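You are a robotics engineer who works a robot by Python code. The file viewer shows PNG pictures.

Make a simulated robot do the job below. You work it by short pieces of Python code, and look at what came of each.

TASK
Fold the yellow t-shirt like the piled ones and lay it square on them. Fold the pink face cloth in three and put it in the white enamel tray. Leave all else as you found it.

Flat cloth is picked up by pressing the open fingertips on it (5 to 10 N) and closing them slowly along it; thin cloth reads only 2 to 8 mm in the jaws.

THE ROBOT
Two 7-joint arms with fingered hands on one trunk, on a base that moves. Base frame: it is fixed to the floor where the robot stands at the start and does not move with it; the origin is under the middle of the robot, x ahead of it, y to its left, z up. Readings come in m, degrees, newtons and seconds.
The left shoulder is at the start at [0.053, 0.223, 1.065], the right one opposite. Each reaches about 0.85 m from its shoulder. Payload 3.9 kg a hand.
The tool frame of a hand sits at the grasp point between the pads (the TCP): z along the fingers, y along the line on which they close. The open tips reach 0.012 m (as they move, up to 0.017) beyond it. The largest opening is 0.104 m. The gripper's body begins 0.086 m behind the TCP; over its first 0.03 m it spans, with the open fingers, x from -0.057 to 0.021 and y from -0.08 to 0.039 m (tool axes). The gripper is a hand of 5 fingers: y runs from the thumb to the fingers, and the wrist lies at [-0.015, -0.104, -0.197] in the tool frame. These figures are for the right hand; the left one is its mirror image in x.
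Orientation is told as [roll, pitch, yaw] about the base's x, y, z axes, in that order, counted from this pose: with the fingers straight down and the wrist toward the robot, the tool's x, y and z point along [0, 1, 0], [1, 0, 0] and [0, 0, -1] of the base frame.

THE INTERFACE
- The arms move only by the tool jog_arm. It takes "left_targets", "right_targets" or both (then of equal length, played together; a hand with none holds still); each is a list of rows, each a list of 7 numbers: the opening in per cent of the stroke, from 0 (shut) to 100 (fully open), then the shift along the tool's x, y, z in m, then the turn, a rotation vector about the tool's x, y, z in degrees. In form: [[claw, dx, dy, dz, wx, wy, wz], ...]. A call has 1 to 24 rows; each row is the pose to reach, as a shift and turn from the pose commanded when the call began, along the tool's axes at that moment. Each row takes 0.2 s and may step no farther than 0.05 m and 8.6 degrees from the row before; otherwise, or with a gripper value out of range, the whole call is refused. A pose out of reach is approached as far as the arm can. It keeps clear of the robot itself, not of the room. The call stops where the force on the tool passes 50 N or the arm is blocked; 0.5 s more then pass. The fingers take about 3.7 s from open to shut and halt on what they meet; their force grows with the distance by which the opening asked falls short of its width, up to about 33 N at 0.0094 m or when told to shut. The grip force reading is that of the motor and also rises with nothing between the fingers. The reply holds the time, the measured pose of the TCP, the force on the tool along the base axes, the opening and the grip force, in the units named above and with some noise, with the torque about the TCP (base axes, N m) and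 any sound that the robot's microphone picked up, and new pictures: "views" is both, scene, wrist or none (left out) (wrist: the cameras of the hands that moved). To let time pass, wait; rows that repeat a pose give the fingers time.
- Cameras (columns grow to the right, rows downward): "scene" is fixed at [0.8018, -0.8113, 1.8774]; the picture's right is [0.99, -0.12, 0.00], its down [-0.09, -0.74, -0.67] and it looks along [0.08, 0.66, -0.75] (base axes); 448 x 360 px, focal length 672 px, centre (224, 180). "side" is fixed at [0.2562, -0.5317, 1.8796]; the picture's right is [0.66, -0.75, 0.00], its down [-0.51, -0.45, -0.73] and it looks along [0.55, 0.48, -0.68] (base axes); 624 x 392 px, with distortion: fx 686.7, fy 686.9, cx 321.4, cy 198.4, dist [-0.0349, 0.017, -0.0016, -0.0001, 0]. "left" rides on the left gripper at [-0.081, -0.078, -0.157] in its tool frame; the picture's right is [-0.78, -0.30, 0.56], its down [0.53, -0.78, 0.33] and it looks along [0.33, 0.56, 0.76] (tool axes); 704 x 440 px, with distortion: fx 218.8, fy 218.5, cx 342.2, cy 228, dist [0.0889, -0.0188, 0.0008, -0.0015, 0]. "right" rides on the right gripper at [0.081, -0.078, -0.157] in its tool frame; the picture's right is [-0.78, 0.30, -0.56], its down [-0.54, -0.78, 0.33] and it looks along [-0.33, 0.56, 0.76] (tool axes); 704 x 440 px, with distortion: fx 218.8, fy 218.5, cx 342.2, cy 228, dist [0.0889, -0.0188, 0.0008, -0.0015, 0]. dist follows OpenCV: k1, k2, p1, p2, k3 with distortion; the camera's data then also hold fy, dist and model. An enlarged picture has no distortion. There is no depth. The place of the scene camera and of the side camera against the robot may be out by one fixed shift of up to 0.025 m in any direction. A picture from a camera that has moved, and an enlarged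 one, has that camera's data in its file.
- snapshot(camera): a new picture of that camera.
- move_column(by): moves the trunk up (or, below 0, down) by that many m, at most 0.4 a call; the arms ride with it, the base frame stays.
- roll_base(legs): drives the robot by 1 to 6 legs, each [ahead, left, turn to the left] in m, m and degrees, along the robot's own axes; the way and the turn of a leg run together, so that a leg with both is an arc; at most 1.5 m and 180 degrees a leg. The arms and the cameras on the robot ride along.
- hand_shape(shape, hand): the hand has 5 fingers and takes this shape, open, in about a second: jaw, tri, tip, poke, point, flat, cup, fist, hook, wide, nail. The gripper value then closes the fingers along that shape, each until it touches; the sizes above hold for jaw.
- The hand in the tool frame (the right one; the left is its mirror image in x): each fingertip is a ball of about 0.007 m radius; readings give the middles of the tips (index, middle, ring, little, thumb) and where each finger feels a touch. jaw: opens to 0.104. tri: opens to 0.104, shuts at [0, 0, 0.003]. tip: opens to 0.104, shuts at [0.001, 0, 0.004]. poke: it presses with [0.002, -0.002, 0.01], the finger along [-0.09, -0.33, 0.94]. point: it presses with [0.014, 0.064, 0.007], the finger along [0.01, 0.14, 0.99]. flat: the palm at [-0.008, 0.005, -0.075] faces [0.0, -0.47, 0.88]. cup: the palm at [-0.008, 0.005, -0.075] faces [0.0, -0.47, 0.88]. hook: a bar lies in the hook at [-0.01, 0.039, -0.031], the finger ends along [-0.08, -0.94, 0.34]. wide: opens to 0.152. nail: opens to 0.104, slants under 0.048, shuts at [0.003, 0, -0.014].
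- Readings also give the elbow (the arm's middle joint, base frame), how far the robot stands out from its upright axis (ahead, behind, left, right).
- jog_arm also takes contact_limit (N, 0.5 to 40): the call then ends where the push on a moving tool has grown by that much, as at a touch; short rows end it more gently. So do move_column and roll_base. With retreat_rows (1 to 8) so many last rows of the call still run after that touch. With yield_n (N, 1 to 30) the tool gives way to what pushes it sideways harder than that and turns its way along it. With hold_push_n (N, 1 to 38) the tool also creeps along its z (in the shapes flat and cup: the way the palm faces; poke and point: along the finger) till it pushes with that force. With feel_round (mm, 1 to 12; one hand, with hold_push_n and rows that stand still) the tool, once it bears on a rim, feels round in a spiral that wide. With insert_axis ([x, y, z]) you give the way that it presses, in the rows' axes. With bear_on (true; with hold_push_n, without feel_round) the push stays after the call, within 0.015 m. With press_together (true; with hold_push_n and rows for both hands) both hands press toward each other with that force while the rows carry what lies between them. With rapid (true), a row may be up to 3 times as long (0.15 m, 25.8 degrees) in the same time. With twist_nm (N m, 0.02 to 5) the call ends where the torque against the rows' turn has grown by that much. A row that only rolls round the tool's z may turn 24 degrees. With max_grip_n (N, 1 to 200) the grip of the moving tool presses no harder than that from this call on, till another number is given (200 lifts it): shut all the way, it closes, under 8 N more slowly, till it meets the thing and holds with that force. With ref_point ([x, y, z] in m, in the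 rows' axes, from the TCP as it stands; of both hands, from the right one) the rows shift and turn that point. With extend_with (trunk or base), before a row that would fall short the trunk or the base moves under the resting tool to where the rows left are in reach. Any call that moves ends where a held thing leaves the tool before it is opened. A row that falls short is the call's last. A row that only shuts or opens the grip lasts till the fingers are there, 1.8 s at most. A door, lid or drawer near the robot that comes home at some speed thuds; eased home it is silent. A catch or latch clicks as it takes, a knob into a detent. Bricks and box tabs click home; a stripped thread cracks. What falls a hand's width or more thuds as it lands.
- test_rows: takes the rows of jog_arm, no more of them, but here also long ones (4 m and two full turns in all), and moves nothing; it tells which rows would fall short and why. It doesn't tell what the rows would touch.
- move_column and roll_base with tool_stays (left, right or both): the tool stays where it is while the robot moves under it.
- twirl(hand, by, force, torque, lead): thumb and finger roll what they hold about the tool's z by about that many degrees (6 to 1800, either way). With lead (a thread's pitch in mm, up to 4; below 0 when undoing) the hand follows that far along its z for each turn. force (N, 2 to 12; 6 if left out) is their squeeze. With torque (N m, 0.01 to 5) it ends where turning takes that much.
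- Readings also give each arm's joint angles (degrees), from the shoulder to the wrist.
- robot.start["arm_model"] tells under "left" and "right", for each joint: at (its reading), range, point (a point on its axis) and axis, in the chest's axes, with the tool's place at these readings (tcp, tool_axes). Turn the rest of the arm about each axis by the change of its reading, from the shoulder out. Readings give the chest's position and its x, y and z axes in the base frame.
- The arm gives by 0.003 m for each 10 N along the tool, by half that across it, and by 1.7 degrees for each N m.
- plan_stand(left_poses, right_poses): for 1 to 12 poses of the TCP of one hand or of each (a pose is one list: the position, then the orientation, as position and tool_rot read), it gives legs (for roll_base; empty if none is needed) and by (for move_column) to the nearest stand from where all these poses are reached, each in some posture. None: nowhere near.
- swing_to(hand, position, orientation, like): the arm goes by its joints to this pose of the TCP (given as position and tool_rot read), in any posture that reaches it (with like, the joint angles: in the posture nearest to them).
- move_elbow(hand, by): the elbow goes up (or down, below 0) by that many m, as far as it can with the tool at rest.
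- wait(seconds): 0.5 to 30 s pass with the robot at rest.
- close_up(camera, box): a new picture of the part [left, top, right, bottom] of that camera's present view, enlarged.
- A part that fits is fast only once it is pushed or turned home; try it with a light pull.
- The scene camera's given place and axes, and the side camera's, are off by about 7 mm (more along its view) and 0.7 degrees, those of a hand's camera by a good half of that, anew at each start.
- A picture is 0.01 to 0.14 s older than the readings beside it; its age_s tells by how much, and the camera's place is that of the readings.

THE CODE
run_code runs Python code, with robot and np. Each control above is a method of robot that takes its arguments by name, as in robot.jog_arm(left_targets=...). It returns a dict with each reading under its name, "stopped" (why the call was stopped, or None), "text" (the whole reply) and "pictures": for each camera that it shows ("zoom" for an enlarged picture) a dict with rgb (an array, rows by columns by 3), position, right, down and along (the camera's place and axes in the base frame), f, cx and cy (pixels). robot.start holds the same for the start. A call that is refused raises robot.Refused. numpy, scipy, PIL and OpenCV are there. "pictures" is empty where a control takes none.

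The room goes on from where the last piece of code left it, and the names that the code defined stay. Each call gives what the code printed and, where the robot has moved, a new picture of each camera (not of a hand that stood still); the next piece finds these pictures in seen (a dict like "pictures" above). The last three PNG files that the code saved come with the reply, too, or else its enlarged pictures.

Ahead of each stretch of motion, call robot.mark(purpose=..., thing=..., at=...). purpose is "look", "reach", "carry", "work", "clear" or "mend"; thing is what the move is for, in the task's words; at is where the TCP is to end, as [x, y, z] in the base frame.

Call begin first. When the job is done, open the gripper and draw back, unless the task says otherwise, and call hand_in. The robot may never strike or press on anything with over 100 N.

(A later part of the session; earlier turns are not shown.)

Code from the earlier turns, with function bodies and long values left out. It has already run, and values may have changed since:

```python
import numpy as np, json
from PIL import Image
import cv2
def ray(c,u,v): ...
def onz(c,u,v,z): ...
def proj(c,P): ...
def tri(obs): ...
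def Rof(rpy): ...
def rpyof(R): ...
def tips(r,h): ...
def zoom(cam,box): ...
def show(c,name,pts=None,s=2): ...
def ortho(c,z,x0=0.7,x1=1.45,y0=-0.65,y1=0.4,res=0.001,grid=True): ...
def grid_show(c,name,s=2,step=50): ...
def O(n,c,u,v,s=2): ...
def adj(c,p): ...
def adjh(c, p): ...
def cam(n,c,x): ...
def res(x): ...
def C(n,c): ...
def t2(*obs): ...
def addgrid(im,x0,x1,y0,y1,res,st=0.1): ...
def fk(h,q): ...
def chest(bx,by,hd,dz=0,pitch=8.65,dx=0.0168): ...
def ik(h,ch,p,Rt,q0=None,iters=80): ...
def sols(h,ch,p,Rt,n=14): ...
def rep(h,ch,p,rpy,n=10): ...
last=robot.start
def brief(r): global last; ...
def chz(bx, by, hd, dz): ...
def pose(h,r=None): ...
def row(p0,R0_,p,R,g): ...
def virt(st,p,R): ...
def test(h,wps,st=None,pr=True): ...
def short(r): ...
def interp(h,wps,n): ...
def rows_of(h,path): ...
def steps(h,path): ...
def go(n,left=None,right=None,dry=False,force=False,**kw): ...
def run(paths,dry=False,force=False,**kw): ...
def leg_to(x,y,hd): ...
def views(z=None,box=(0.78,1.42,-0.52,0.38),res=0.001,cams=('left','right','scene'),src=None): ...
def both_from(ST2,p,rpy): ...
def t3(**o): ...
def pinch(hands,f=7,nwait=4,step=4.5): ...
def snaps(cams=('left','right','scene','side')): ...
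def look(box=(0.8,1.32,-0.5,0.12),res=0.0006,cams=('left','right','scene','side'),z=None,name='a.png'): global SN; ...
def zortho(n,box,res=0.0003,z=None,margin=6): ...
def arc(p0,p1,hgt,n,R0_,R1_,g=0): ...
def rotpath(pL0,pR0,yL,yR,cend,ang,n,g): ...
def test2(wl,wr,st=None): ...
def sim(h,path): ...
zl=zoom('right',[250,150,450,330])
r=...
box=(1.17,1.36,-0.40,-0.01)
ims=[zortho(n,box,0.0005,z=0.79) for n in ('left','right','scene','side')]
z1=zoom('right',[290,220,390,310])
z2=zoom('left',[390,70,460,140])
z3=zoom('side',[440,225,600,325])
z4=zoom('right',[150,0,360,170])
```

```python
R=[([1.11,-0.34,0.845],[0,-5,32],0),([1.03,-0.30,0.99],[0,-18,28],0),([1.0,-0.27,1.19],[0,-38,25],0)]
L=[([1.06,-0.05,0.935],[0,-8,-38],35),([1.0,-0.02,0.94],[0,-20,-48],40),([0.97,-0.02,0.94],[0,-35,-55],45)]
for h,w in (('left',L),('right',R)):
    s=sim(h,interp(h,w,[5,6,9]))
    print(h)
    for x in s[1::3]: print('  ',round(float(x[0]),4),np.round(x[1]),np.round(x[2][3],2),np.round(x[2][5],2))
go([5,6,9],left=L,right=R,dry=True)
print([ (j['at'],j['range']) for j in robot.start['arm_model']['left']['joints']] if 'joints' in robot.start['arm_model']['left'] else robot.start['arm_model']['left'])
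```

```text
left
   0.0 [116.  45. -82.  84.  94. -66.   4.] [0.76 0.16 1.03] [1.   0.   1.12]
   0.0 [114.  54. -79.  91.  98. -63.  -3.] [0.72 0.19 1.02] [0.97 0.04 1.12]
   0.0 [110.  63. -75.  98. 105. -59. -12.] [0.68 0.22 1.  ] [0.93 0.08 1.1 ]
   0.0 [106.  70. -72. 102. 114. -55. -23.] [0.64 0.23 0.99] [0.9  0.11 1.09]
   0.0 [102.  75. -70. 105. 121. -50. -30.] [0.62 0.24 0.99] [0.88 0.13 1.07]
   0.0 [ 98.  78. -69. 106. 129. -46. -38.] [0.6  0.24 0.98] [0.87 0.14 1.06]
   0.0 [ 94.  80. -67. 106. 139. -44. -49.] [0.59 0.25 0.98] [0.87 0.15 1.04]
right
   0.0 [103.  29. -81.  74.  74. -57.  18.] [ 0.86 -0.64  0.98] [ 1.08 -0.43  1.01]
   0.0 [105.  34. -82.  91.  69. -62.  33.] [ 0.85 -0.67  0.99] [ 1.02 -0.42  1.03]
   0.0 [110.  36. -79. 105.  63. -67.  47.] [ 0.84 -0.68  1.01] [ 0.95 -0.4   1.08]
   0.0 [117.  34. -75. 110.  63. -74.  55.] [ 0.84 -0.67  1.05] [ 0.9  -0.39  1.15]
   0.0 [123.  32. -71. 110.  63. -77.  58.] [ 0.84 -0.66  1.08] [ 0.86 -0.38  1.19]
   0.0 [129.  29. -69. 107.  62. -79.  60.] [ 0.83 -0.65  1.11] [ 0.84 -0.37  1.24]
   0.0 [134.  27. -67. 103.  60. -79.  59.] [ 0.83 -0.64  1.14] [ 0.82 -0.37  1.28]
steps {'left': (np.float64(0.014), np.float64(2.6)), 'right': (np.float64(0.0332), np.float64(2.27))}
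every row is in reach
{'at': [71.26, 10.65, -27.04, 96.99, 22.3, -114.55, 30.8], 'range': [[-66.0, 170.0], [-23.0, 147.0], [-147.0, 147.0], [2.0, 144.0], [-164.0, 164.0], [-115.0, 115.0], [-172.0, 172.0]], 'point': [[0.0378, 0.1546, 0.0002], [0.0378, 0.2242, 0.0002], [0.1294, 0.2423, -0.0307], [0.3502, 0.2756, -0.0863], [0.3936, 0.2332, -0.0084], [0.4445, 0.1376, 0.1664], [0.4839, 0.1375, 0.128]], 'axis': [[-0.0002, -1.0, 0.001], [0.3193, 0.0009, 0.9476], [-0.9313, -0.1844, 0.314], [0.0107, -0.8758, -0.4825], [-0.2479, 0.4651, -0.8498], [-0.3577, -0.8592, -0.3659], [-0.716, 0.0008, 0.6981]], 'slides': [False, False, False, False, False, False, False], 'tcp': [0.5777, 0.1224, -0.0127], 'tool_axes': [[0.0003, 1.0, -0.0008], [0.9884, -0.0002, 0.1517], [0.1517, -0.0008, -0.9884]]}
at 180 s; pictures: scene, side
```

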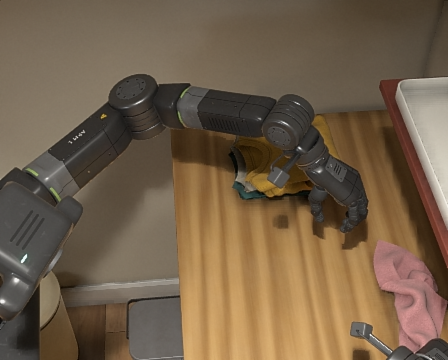

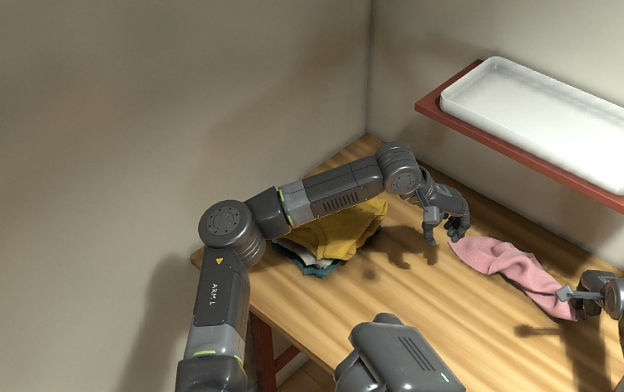

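```python
robot.mark(purpose='work',thing='pink face cloth',at=[1.0,-0.27,1.19])
r=go([5,6,9],left=L,right=R)
```

```text
t 185.3 stopped: None
  left [0.9698, -0.0195, 0.9401] [-0.1, -35.0, -54.5] F [-0.4, 1.7, -1.0] w 0.0462 g 0.0 q [93.8, 79.9, -66.8, 106.4, 138.2, -43.6, -48.4] el [0.585, 0.245, 0.979]
  right [0.9997, -0.27, 1.1891] [-0.1, -38.0, 24.9] F [0.6, -0.3, 0.2] w 0.0017 g 32.9 q [133.4, 26.6, -65.8, 103.2, 59.6, -79.4, 58.9] el [0.825, -0.637, 1.137]
  base [0.4583, -0.3043, 3.6] chest [0.506, -0.3014, 0.9957] pitch 15.1 out [0.58, 0.44, 0.61, 0.42] trunk [-0.12, 0.272]
   left joints allow a turn about the tool's z of [150.0, -180.0]
   right joints allow a turn about the tool's z of [140.0, -140.0]
   stops so far 1
at 186 s; pictures: scene, right, left, side
```

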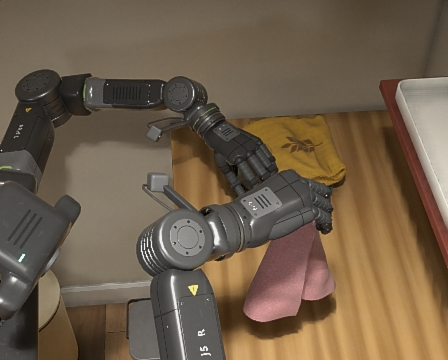

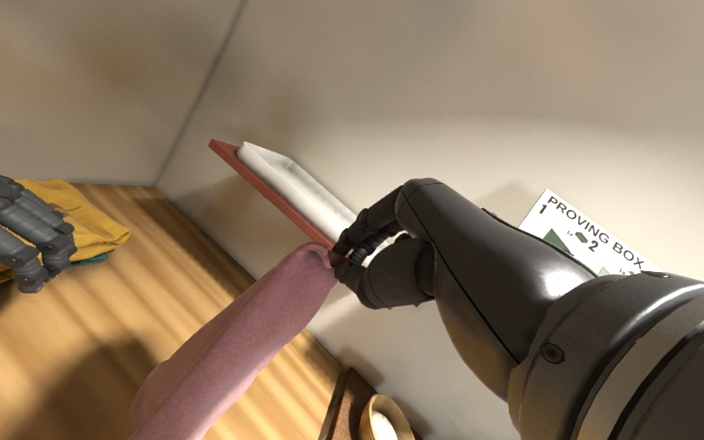

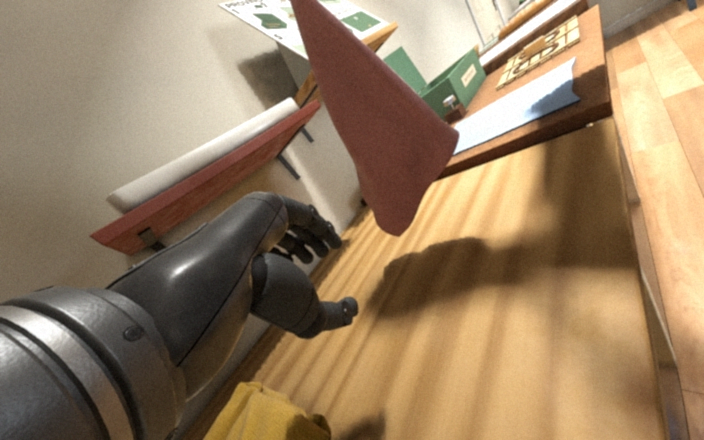

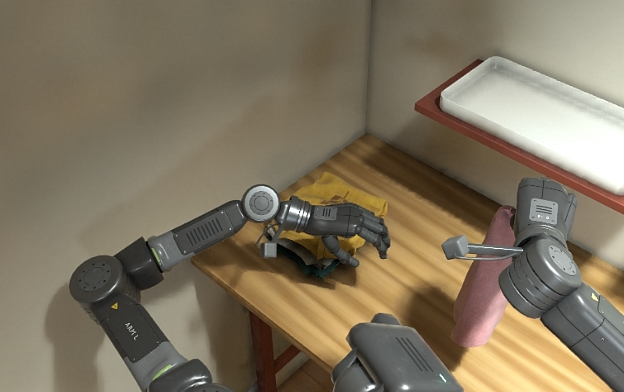

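```python
Z={}
Z['scene']=zoom('scene',[220,200,370,335]);Z['left']=zoom('left',[270,0,480,250]);Z['side']=zoom('side',[420,190,560,360]);Z['right']=zoom('right',[100,220,380,440])
def grid(ims,name='a.png',nc=2):
    H=max(i.shape[0] for i in ims);W=max(i.shape[1] for i in ims)
    ims=[np.pad(i,((0,H-i.shape[0]),(0,W-i.shape[1]),(0,0))) for i in ims]
    while len(ims)%nc: ims.append(np.zeros_like(ims[0]))
    Image.fromarray(np.vstack([np.hstack(ims[k:k+nc]) for k in range(0,len(ims),nc)])).save(name);print('cell',W,H)
def gam(im,g=0.6): return (255*(im/255.)**g).astype(np.uint8)
grid([gam(Z[k]['rgb']) for k in ('scene','left','side','right')])
z1=zoom('right',[290,220,390,310]);Image.fromarray(gam(z1['rgb'])).save('b.png')
print(last['right_fingertips'])
```

```text
cell 704 442
[[0.0072, 0.0109, 0.0052], [-0.0122, 0.0127, 0.0056], [-0.0284, 0.0026, -0.0009], [-0.0429, 0.005, -0.0124], [-0.0015, -0.0043, 0.0016]]
at 187 s; pictures: a.png, b.png
```

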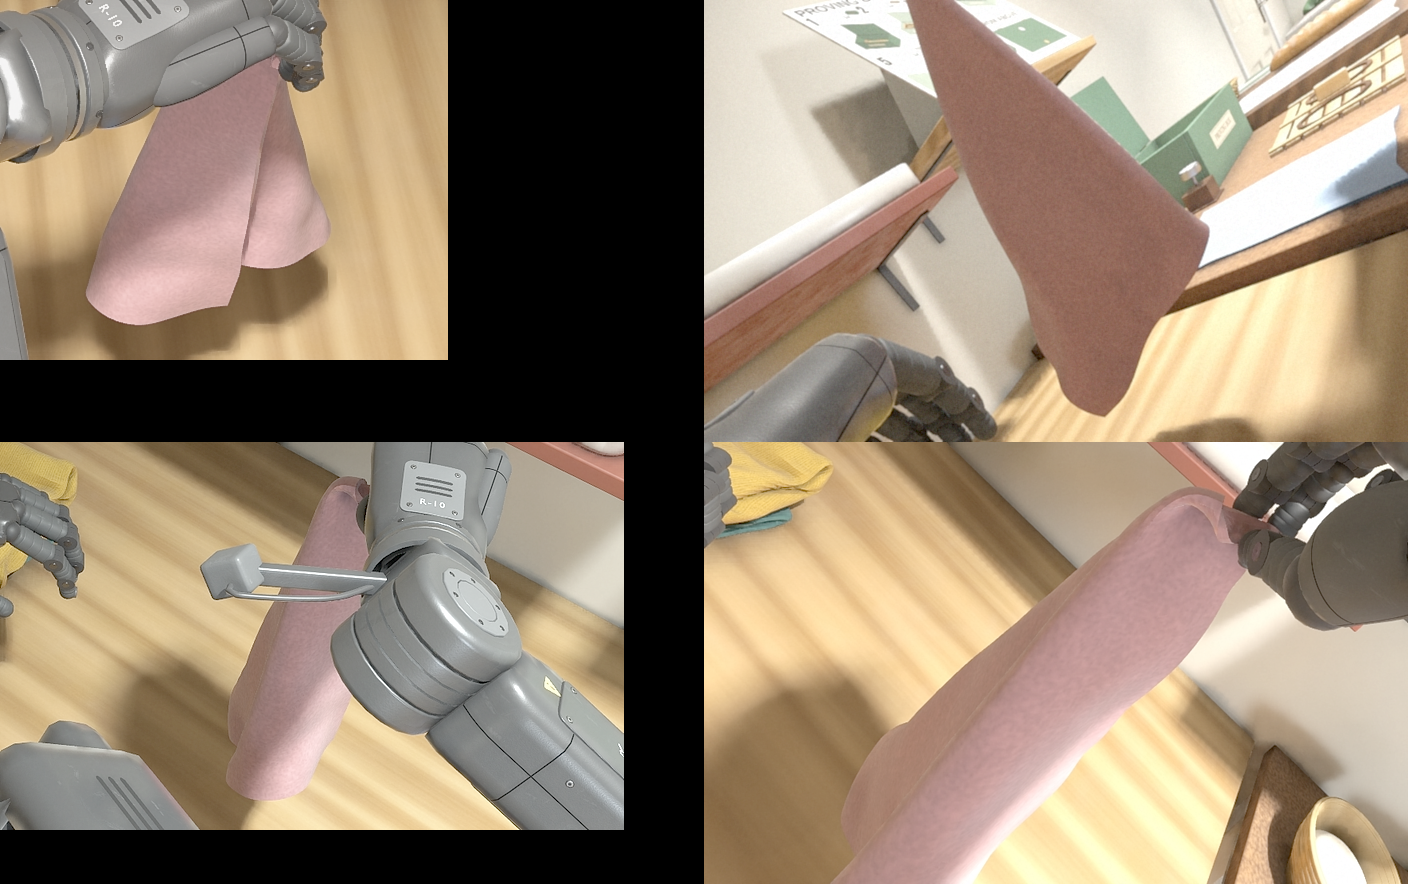

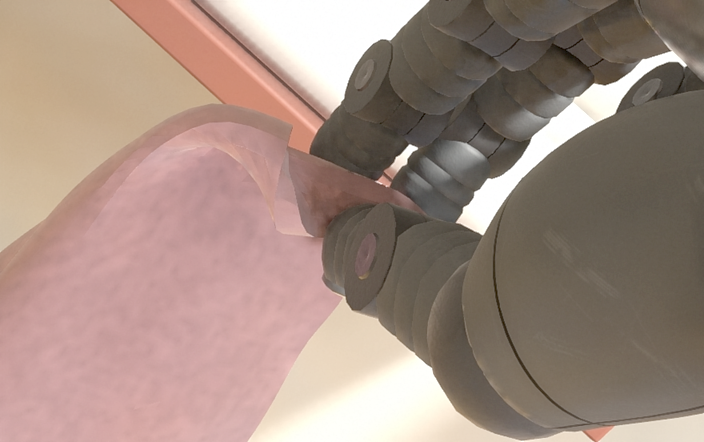

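```python
Z2={}
Z2['scene']=zoom('scene',[220,200,370,335]);Z2['left']=zoom('left',[270,0,480,250]);Z2['side']=zoom('side',[420,190,560,360]);Z2['right']=zoom('right',[60,220,380,440])
grid([gam(Z2[k]['rgb'],0.8) for k in ('scene','left','side','right')])
z1=zoom('right',[285,232,355,292]);z2=zoom('side',[485,195,535,235]);z3=zoom('scene',[295,205,345,250])
grid([gam(z['rgb'],0.8) for z in (z1,z2,z3)],'b.png')
c=C('scene',Z['scene'])
for z in (0.86,0.88,0.90,0.92,0.94,0.96):
    p=onz(c,228,305,z);print(z,np.round(p,3),round(np.linalg.norm(p-pose('right')[0]),3))
```

```text
cell 704 442
cell 704 442
0.86 [ 1.021 -0.233  0.86 ] 0.332
0.88 [ 1.017 -0.244  0.88 ] 0.311
0.9 [ 1.013 -0.255  0.9  ] 0.29
0.92 [ 1.009 -0.267  0.92 ] 0.269
0.94 [ 1.005 -0.278  0.94 ] 0.249
0.96 [ 1.002 -0.289  0.96 ] 0.23
at 187 s; pictures: a.png, b.png
```

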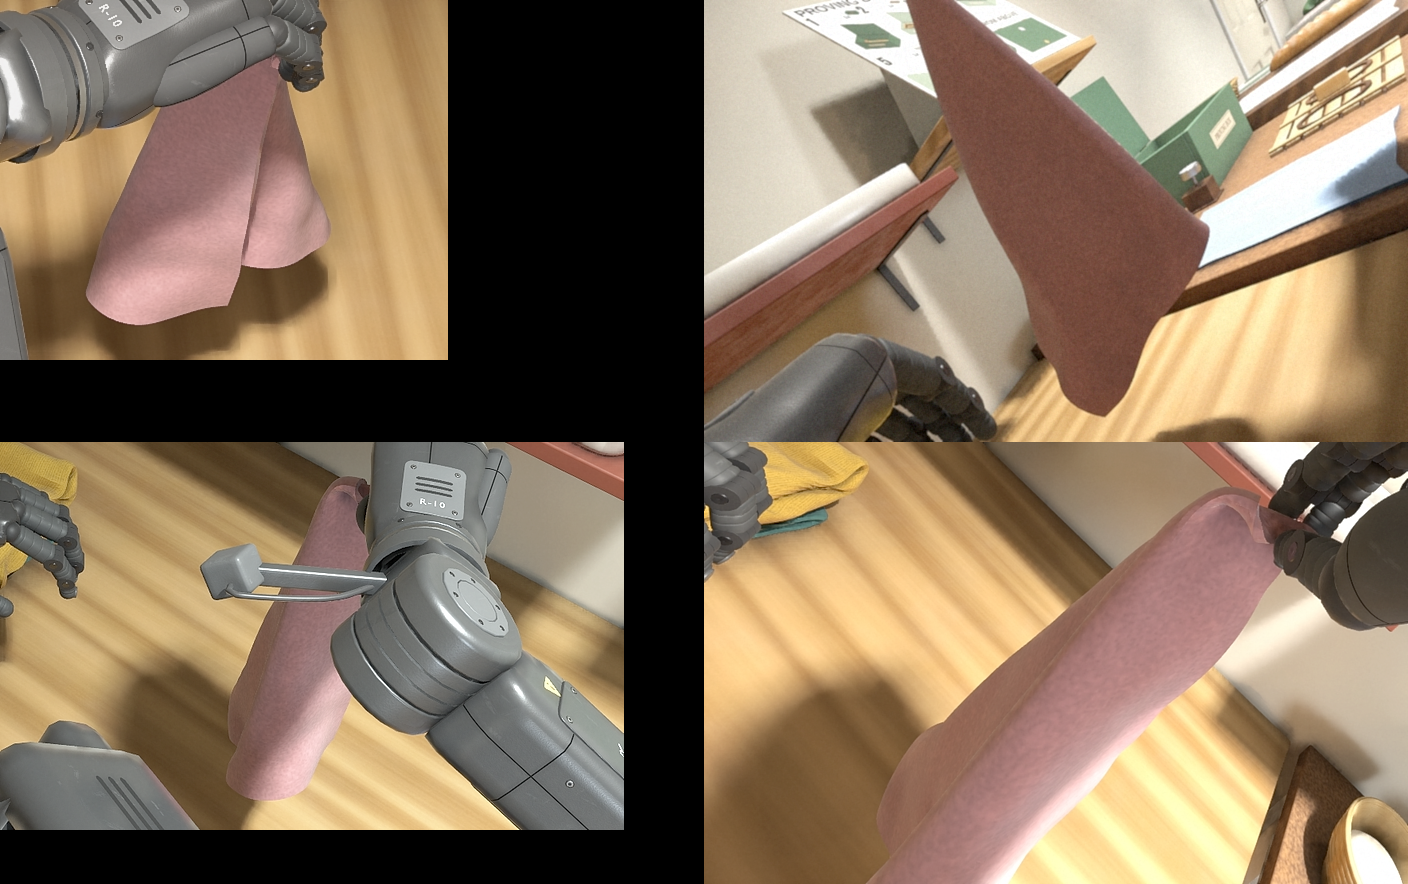

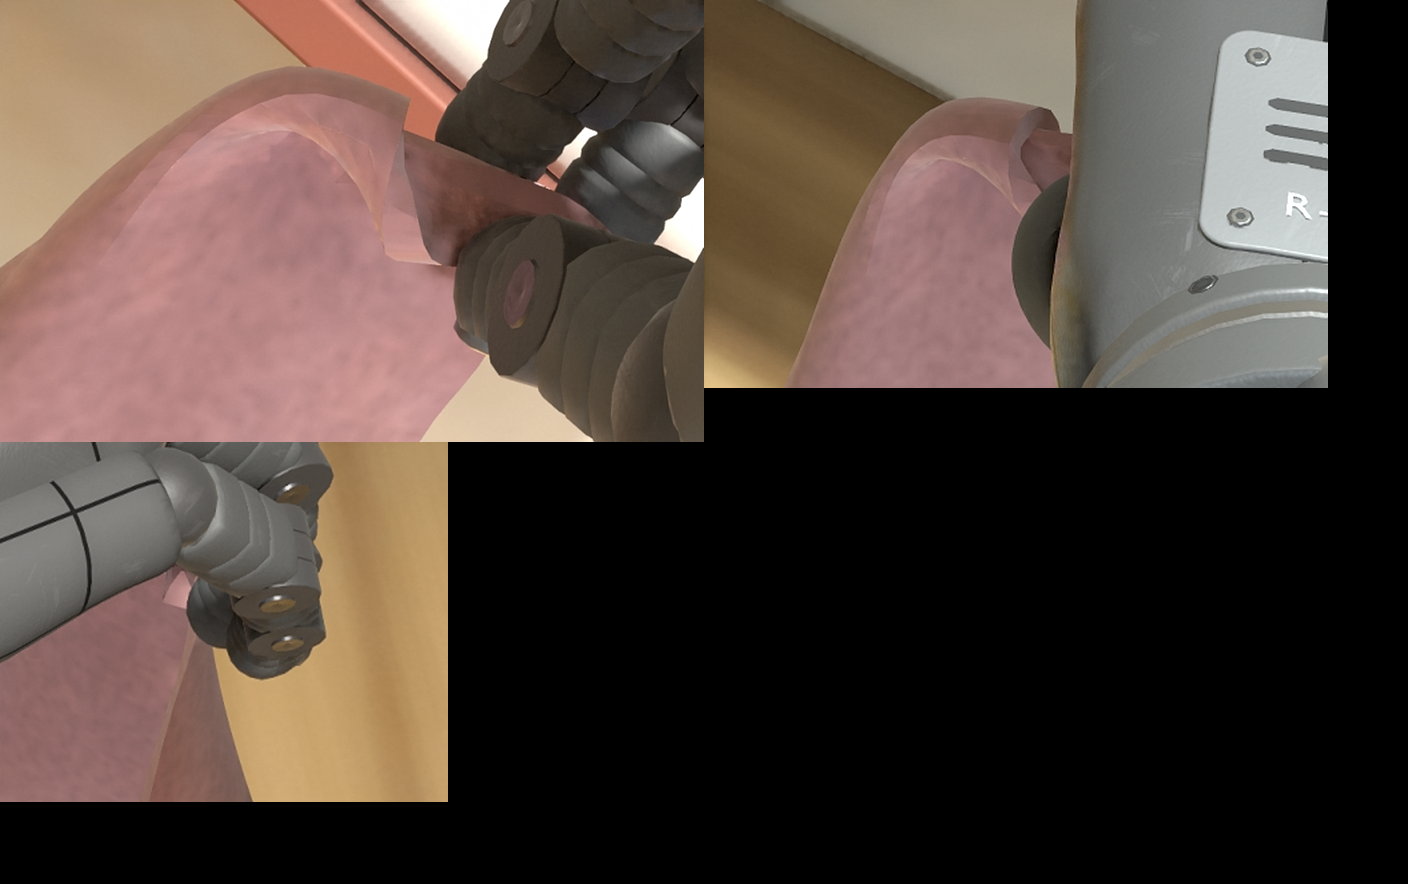

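```python
c=C('left',Z2['left'])
A=pose('right')[0]
for z in (0.80,0.82,0.84,0.86,0.88,0.9):
    p=onz(c,401,416,z);print(z,np.round(p,3),round(np.linalg.norm(p-A),3), np.round(proj(C('scene',Z2['scene']),np.array([p]))),np.round(proj(C('side',Z2['side']),np.array([p]))),np.round(proj(C('right',Z2['right']),np.array([p]))))
print(t2(('left',Z2['left'],504,235,1),('scene',Z2['scene'],88,295,1)))
print(t2(('side',Z2['side'],262,357,1),('scene',Z2['scene'],100,312,1)))
```

```text
0.8 [ 1.096 -0.236  0.8  ] 0.402 [[330. 344.]] [[319. 304.]] [[296. 355.]]
0.82 [ 1.071 -0.21   0.82 ] 0.381 [[289. 299.]] [[280. 291.]] [[257. 345.]]
0.84 [ 1.045 -0.184  0.84 ] 0.362 [[247. 254.]] [[240. 279.]] [[211. 334.]]
0.86 [ 1.02  -0.158  0.86 ] 0.348 [[205. 209.]] [[199. 266.]] [[156. 320.]]
0.88 [ 0.994 -0.132  0.88 ] 0.339 [[163. 164.]] [[158. 252.]] [[ 90. 304.]]
0.9 [ 0.969 -0.105  0.9  ] 0.334 [[122. 119.]] [[115. 238.]] [[  9. 283.]]
(array([ 0.9253, -0.2542,  0.9286]), [0.0013, 0.0013])
(array([ 0.9305, -0.2647,  0.9268]), [0.0014, 0.0014])
at 187 s; pictures: none, as the robot has not moved
```

```python
R=[([1.05,-0.45,1.15],[0,-36,22],0),([1.03,-0.34,1.07],[0,-30,22],0),([1.0,-0.19,0.94],[0,-18,30],0),([0.98,-0.04,0.815],[0,0,72],0)]
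L=[([0.975,0.06,0.94],[0,-22,-52],42),([0.98,0.125,0.935],[0,-10,-50],38),([0.985,0.15,0.93],[0,-4,-50],35),([0.985,0.15,0.93],[0,-4,-50],35)]
N=[7,4,6,7]
for h,w in (('left',L),('right',R)):
    s=sim(h,interp(h,w,N))
    print(h)
    for x in s[2::3]: print('  ',round(float(x[0]),4),np.round(x[1]),np.round(x[2][3],2),np.round(x[2][5],2))
go(N,left=L,right=R,dry=True)
```

```text
left
   0.0 [ 97.  79. -67. 102. 133. -51. -44.] [0.59 0.25 0.98] [0.87 0.17 1.06]
   0.0 [100.  78. -67.  96. 129. -60. -43.] [0.6  0.25 0.99] [0.88 0.19 1.08]
   0.0 [104.  75. -68.  87. 124. -71. -43.] [0.61 0.24 0.99] [0.89 0.23 1.1 ]
   0.0002 [107.  72. -69.  79. 118. -80. -43.] [0.63 0.24 1.  ] [0.91 0.24 1.11]
   0.0001 [108.  70. -69.  75. 116. -83. -45.] [0.64 0.23 1.  ] [0.92 0.25 1.12]
   0.0001 [109.  69. -70.  74. 114. -85. -45.] [0.64 0.23 1.  ] [0.92 0.25 1.12]
   0.0001 [109.  69. -70.  74. 114. -85. -45.] [0.64 0.23 1.  ] [0.92 0.25 1.12]
   0.0001 [109.  69. -70.  74. 114. -85. -45.] [0.64 0.23 1.  ] [0.92 0.25 1.12]
right
   0.0 [128.  45. -62. 105.  67. -73.  44.] [ 0.79 -0.73  1.09] [ 0.85 -0.49  1.27]
   0.0002 [124.  52. -61. 106.  69. -70.  39.] [ 0.77 -0.75  1.07] [ 0.87 -0.54  1.26]
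   0.0 [122.  48. -64. 111.  65. -72.  47.] [ 0.79 -0.74  1.06] [ 0.87 -0.5   1.22]
   0.0 [120.  36. -71. 114.  57. -77.  61.] [ 0.83 -0.68  1.06] [ 0.86 -0.4   1.17]
   0.0 [116.  25. -76. 112.  53. -77.  65.] [ 0.86 -0.62  1.05] [ 0.86 -0.33  1.13]
   0.0 [112.  15. -80. 103.  54. -72.  61.] [ 0.88 -0.57  1.03] [ 0.88 -0.27  1.08]
   0.0 [108.   5. -82.  88.  65. -62.  38.] [ 0.88 -0.51  1.01] [ 0.92 -0.21  1.05]
   0.0001 [103.  -9. -82.  65.  82. -59.   5.] [ 0.87 -0.43  0.98] [ 0.96 -0.14  1.01]
steps {'left': (np.float64(0.0194), np.float64(3.04)), 'right': (np.float64(0.0555), np.float64(6.5))}
every row is in reach
at 187 s; pictures: scene, side
```

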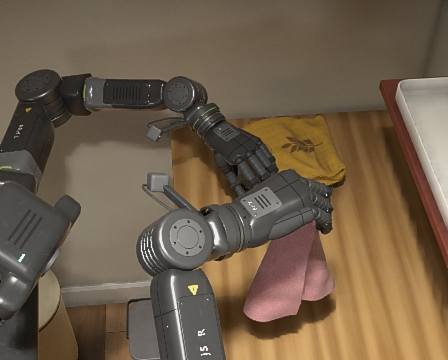

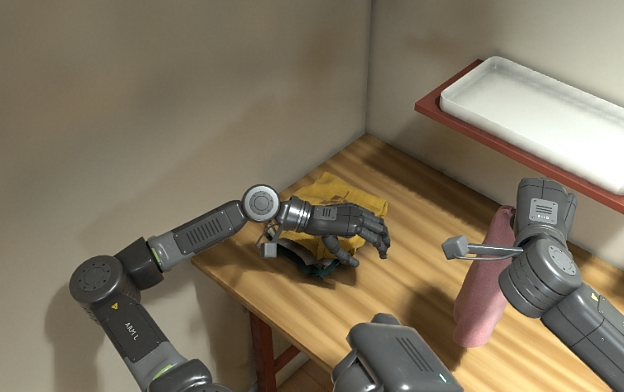

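```python
robot.mark(purpose='work',thing='pink face cloth',at=[0.98,-0.04,0.815])
r=go([8,6,7],left=L[:3],right=R[:3])
look(box=(0.82,1.25,-0.5,0.1),res=0.0009)
```

```text
t 191.9 stopped: None
  left [0.9857, 0.1495, 0.9304] [0.1, -4.0, -50.4] F [-0.3, 0.1, -0.6] w 0.0374 g 0.0 q [109.2, 69.5, -69.5, 74.4, 114.7, -85.2, -44.7] el [0.642, 0.23, 1.002]
  right [0.9994, -0.1898, 0.9406] [0.2, -18.2, 30.0] F [0.3, 0.2, 0.1] w 0.0017 g 32.8 q [113.7, 17.4, -78.7, 107.6, 52.0, -76.6, 67.0] el [0.875, -0.583, 1.037]
  base [0.4583, -0.3043, 3.6] chest [0.5068, -0.3009, 0.9949] pitch 15.2 out [0.62, 0.44, 0.59, 0.36] trunk [-0.12, 0.272]
   left joints allow a turn about the tool's z of [50.0, -200.0]
   right joints allow a turn about the tool's z of [130.0, -170.0]
   stops so far 1
at 192 s; pictures: scene, right, left, side, a.png
```

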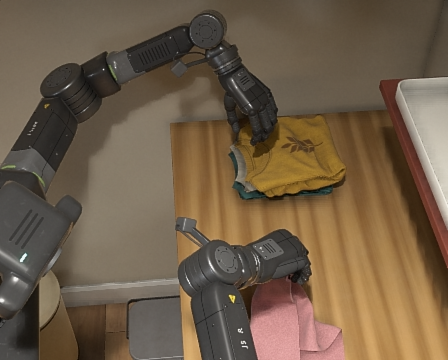

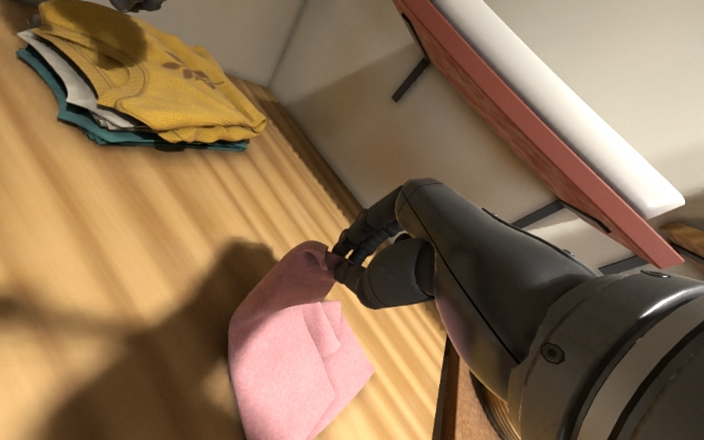

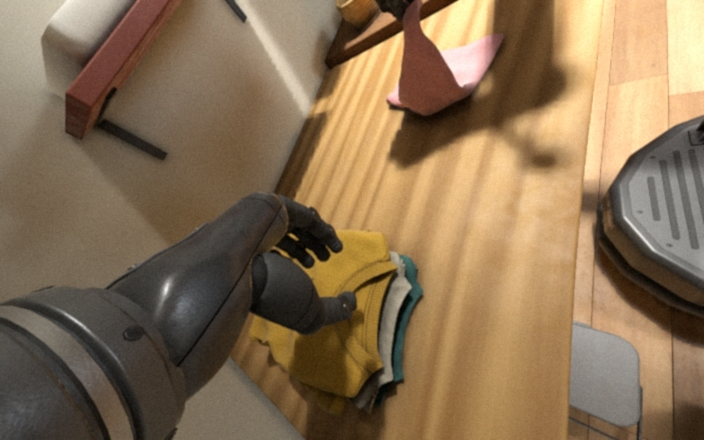

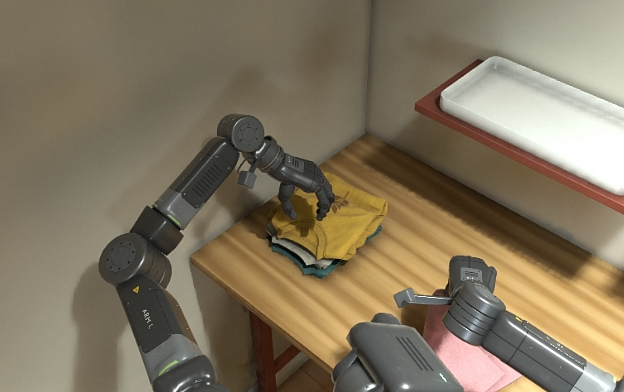

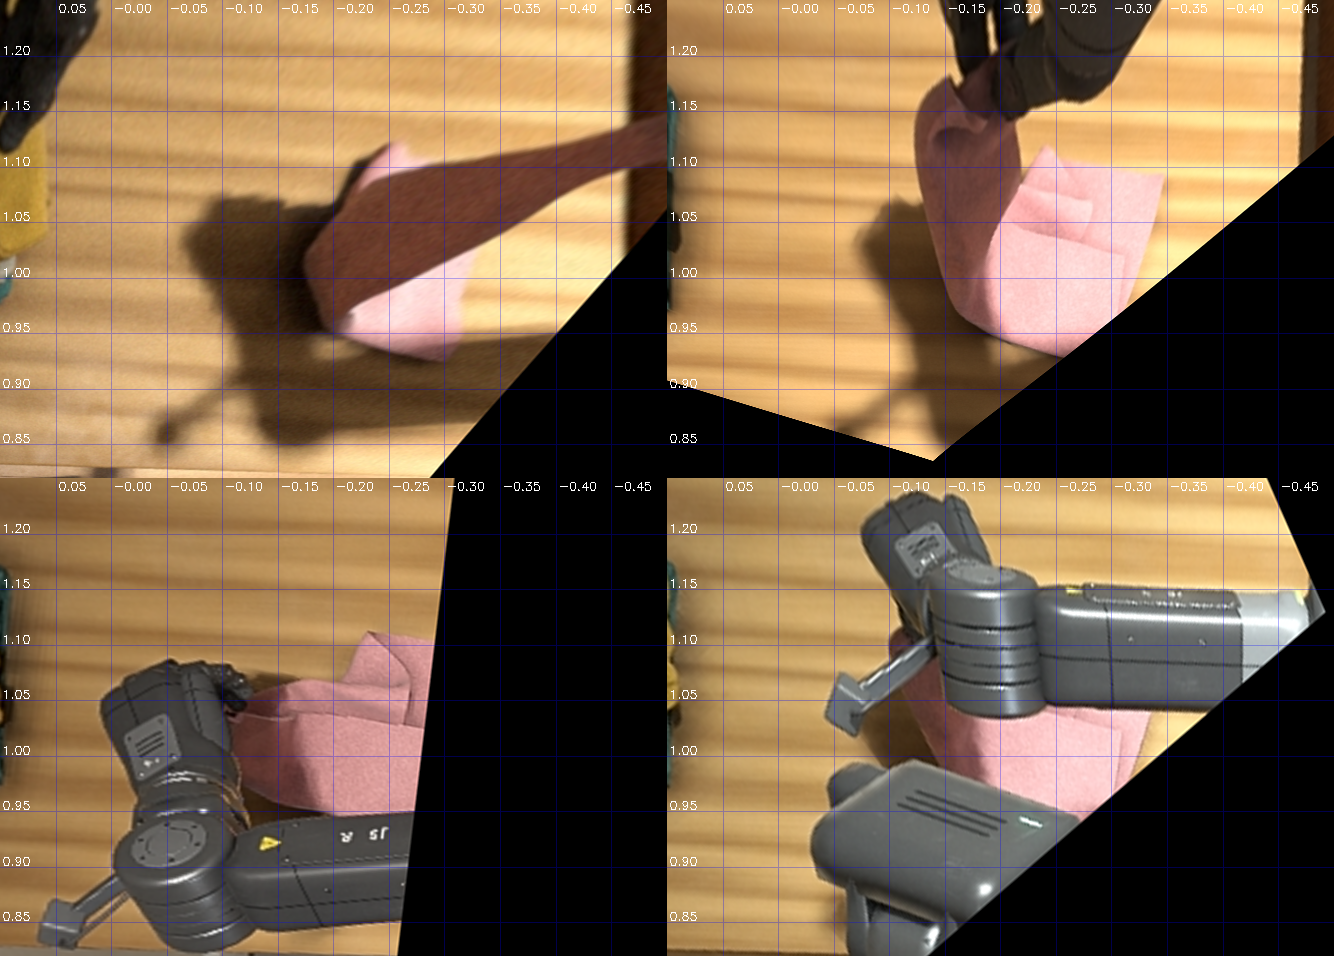

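```python
z1=zoom('right',[215,230,395,440]);z2=zoom('scene',[245,270,365,360]);z3=zoom('left',[370,0,520,125]);z4=zoom('right',[280,285,390,400])
def st(im):
    a=im.astype(float);g=a[...,1];return np.clip((a-np.array([150,90,100]))*2.2,0,255).astype(np.uint8)
grid([z1['rgb'],cv2.resize(z2['rgb'],None,fx=1.22,fy=1.22),z3['rgb'],st(z4['rgb'])])
```

```text
cell 704 442
at 192 s; pictures: a.png
```

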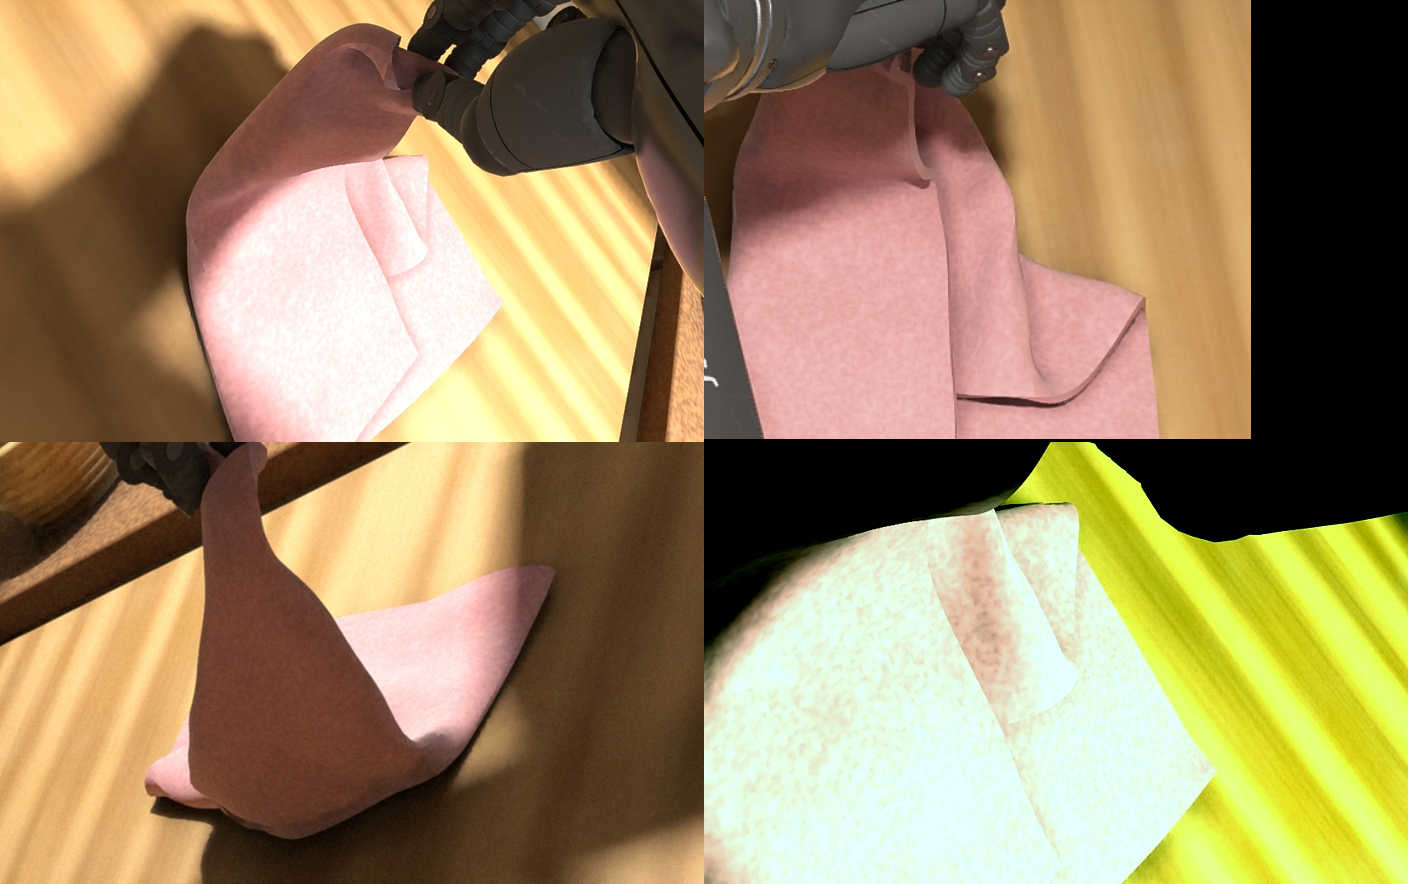

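```python
R=[([1.015,-0.10,0.86],[0,-6,55],0),([1.03,-0.045,0.808],[0,0,82],0)]
s=sim('right',interp('right',R,[5,5]));print(np.round(s[-1][1]),np.round(s[-1][2][3],2))
r=go([5,5],right=R)
look(box=(0.86,1.2,-0.40,0.06),res=0.0007)
z1=zoom('right',[250,200,420,350]);z2=zoom('left',[280,60,480,220])
grid([z1['rgb'],z2['rgb']],'b.png')
```

```text
[102. -14. -77.  43.  92. -63. -25.] [ 0.86 -0.4   0.97]
t 194.2 stopped: None
  left [0.9859, 0.1503, 0.9298] [0.1, -4.1, -50.3] F [-0.6, 0.1, -0.6] w 0.0374 g 0.0 q [109.1, 69.6, -69.6, 74.6, 114.6, -85.0, -44.6] el [0.641, 0.23, 1.003]
  right [1.0303, -0.045, 0.8068] [0.1, 0.4, 82.0] F [0.1, -0.2, 0.5] w 0.0015 g 32.7 q [104.1, -14.1, -82.3, 43.2, 98.3, -60.7, -24.8] el [0.862, -0.405, 0.984]
  base [0.4583, -0.3043, 3.6] chest [0.5066, -0.2994, 0.9959] pitch 15.1 out [0.65, 0.44, 0.59, 0.29] trunk [-0.12, 0.272]
   right joints allow a turn about the tool's z of [70.0, -10.0]
   stops so far 1
cell 704 442
at 194 s; pictures: scene, right, side, a.png, b.png
```

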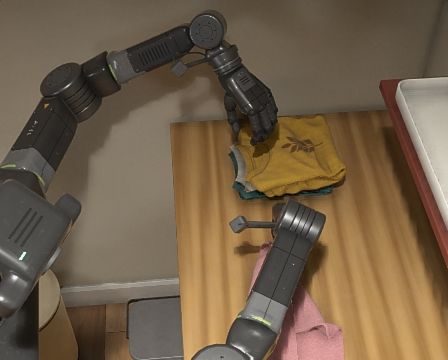

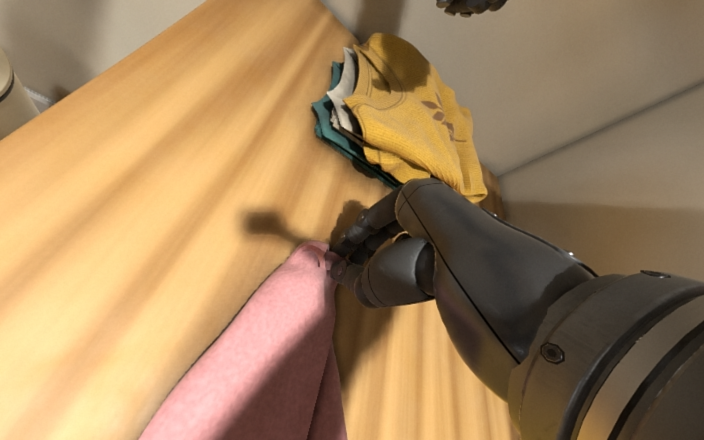

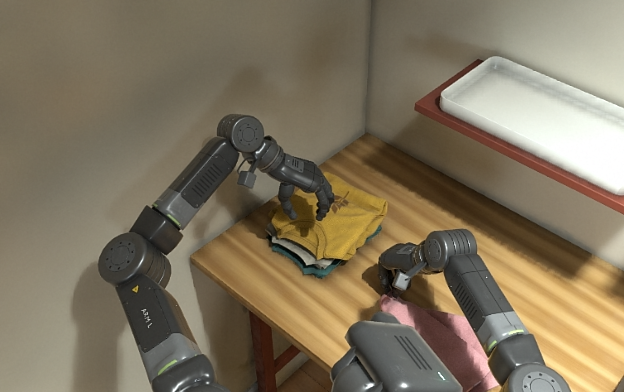

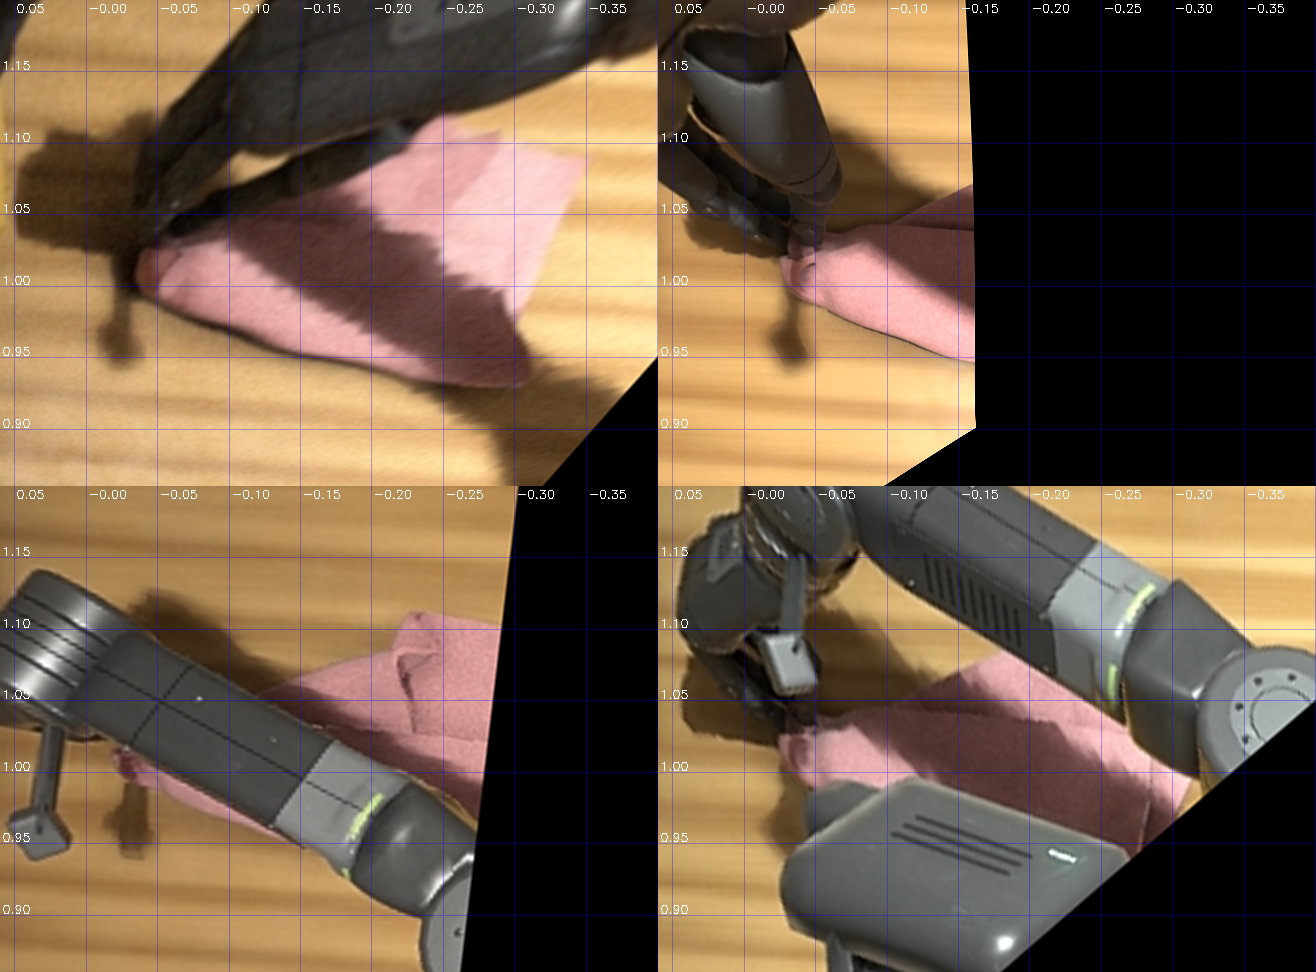

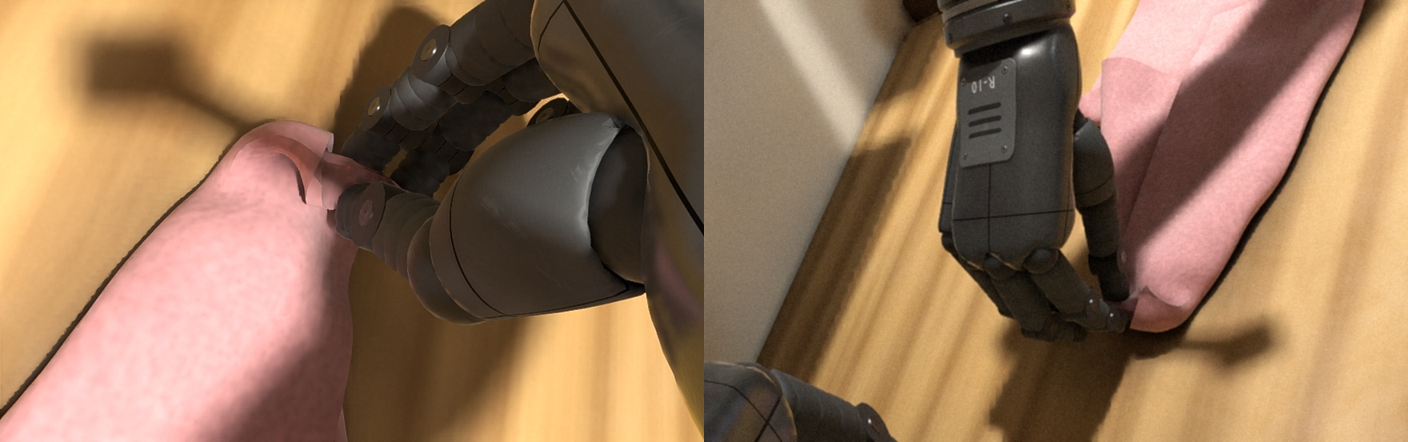

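```python
robot.mark(purpose='reach',thing='pink face cloth',at=[1.0,-0.28,0.87])
R=[([1.031,-0.034,0.808],[0,0,82],22),([1.031,-0.025,0.835],[0,0,80],30),([1.02,-0.10,0.875],[0,0,58],32),([1.0,-0.28,0.87],[0,0,15],32)]
L=[([0.986,0.15,0.93],[0,-4,-50],35),([0.986,0.15,0.93],[0,-4,-50],35),([0.99,0.12,0.925],[0,-3,-48],33),([1.0,-0.01,0.88],[0,0,-40],32)]
N=[5,3,4,7]
for h,w in (('left',L),('right',R)):
    s=sim(h,interp(h,w,N));print(h,np.round(s[-1][1]),np.round(s[-1][2][3],2))
r=go(N,left=L,right=R)
box=(0.9,1.14,-0.37,0.01)
ims=[zortho(n,box,0.0005,z=0.787) for n in ('left','right','scene','side')]
grid(ims)
```

```text
left [107.  63. -76. 100.  97. -69.  -5.] [0.68 0.22 1.  ]
right [125.  25. -98. 107.  71. -73.  76.] [ 0.85 -0.62  1.09]
t 198.5 stopped: None
  left [0.9991, -0.0108, 0.8799] [0.0, 0.2, -40.3] F [-0.3, -0.5, -0.5] w 0.0344 g 0.0 q [107.6, 63.2, -76.5, 100.6, 97.8, -68.7, -6.0] el [0.676, 0.215, 0.998]
  right [0.9999, -0.2805, 0.8699] [0.2, -0.2, 15.0] F [-0.5, 0.0, 0.0] w 0.0336 g 0.0 q [124.2, 24.6, -97.0, 107.5, 70.8, -74.4, 76.2] el [0.853, -0.623, 1.084]
  base [0.4583, -0.3043, 3.6] chest [0.5066, -0.3017, 0.9955] pitch 15.1 out [0.63, 0.44, 0.58, 0.4] trunk [-0.12, 0.272]
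   left joints allow a turn about the tool's z of [150.0, -190.0]
   right joints allow a turn about the tool's z of [140.0, -160.0]
   stops so far 1
cell 760 480
at 199 s; pictures: scene, right, left, side, a.png
```

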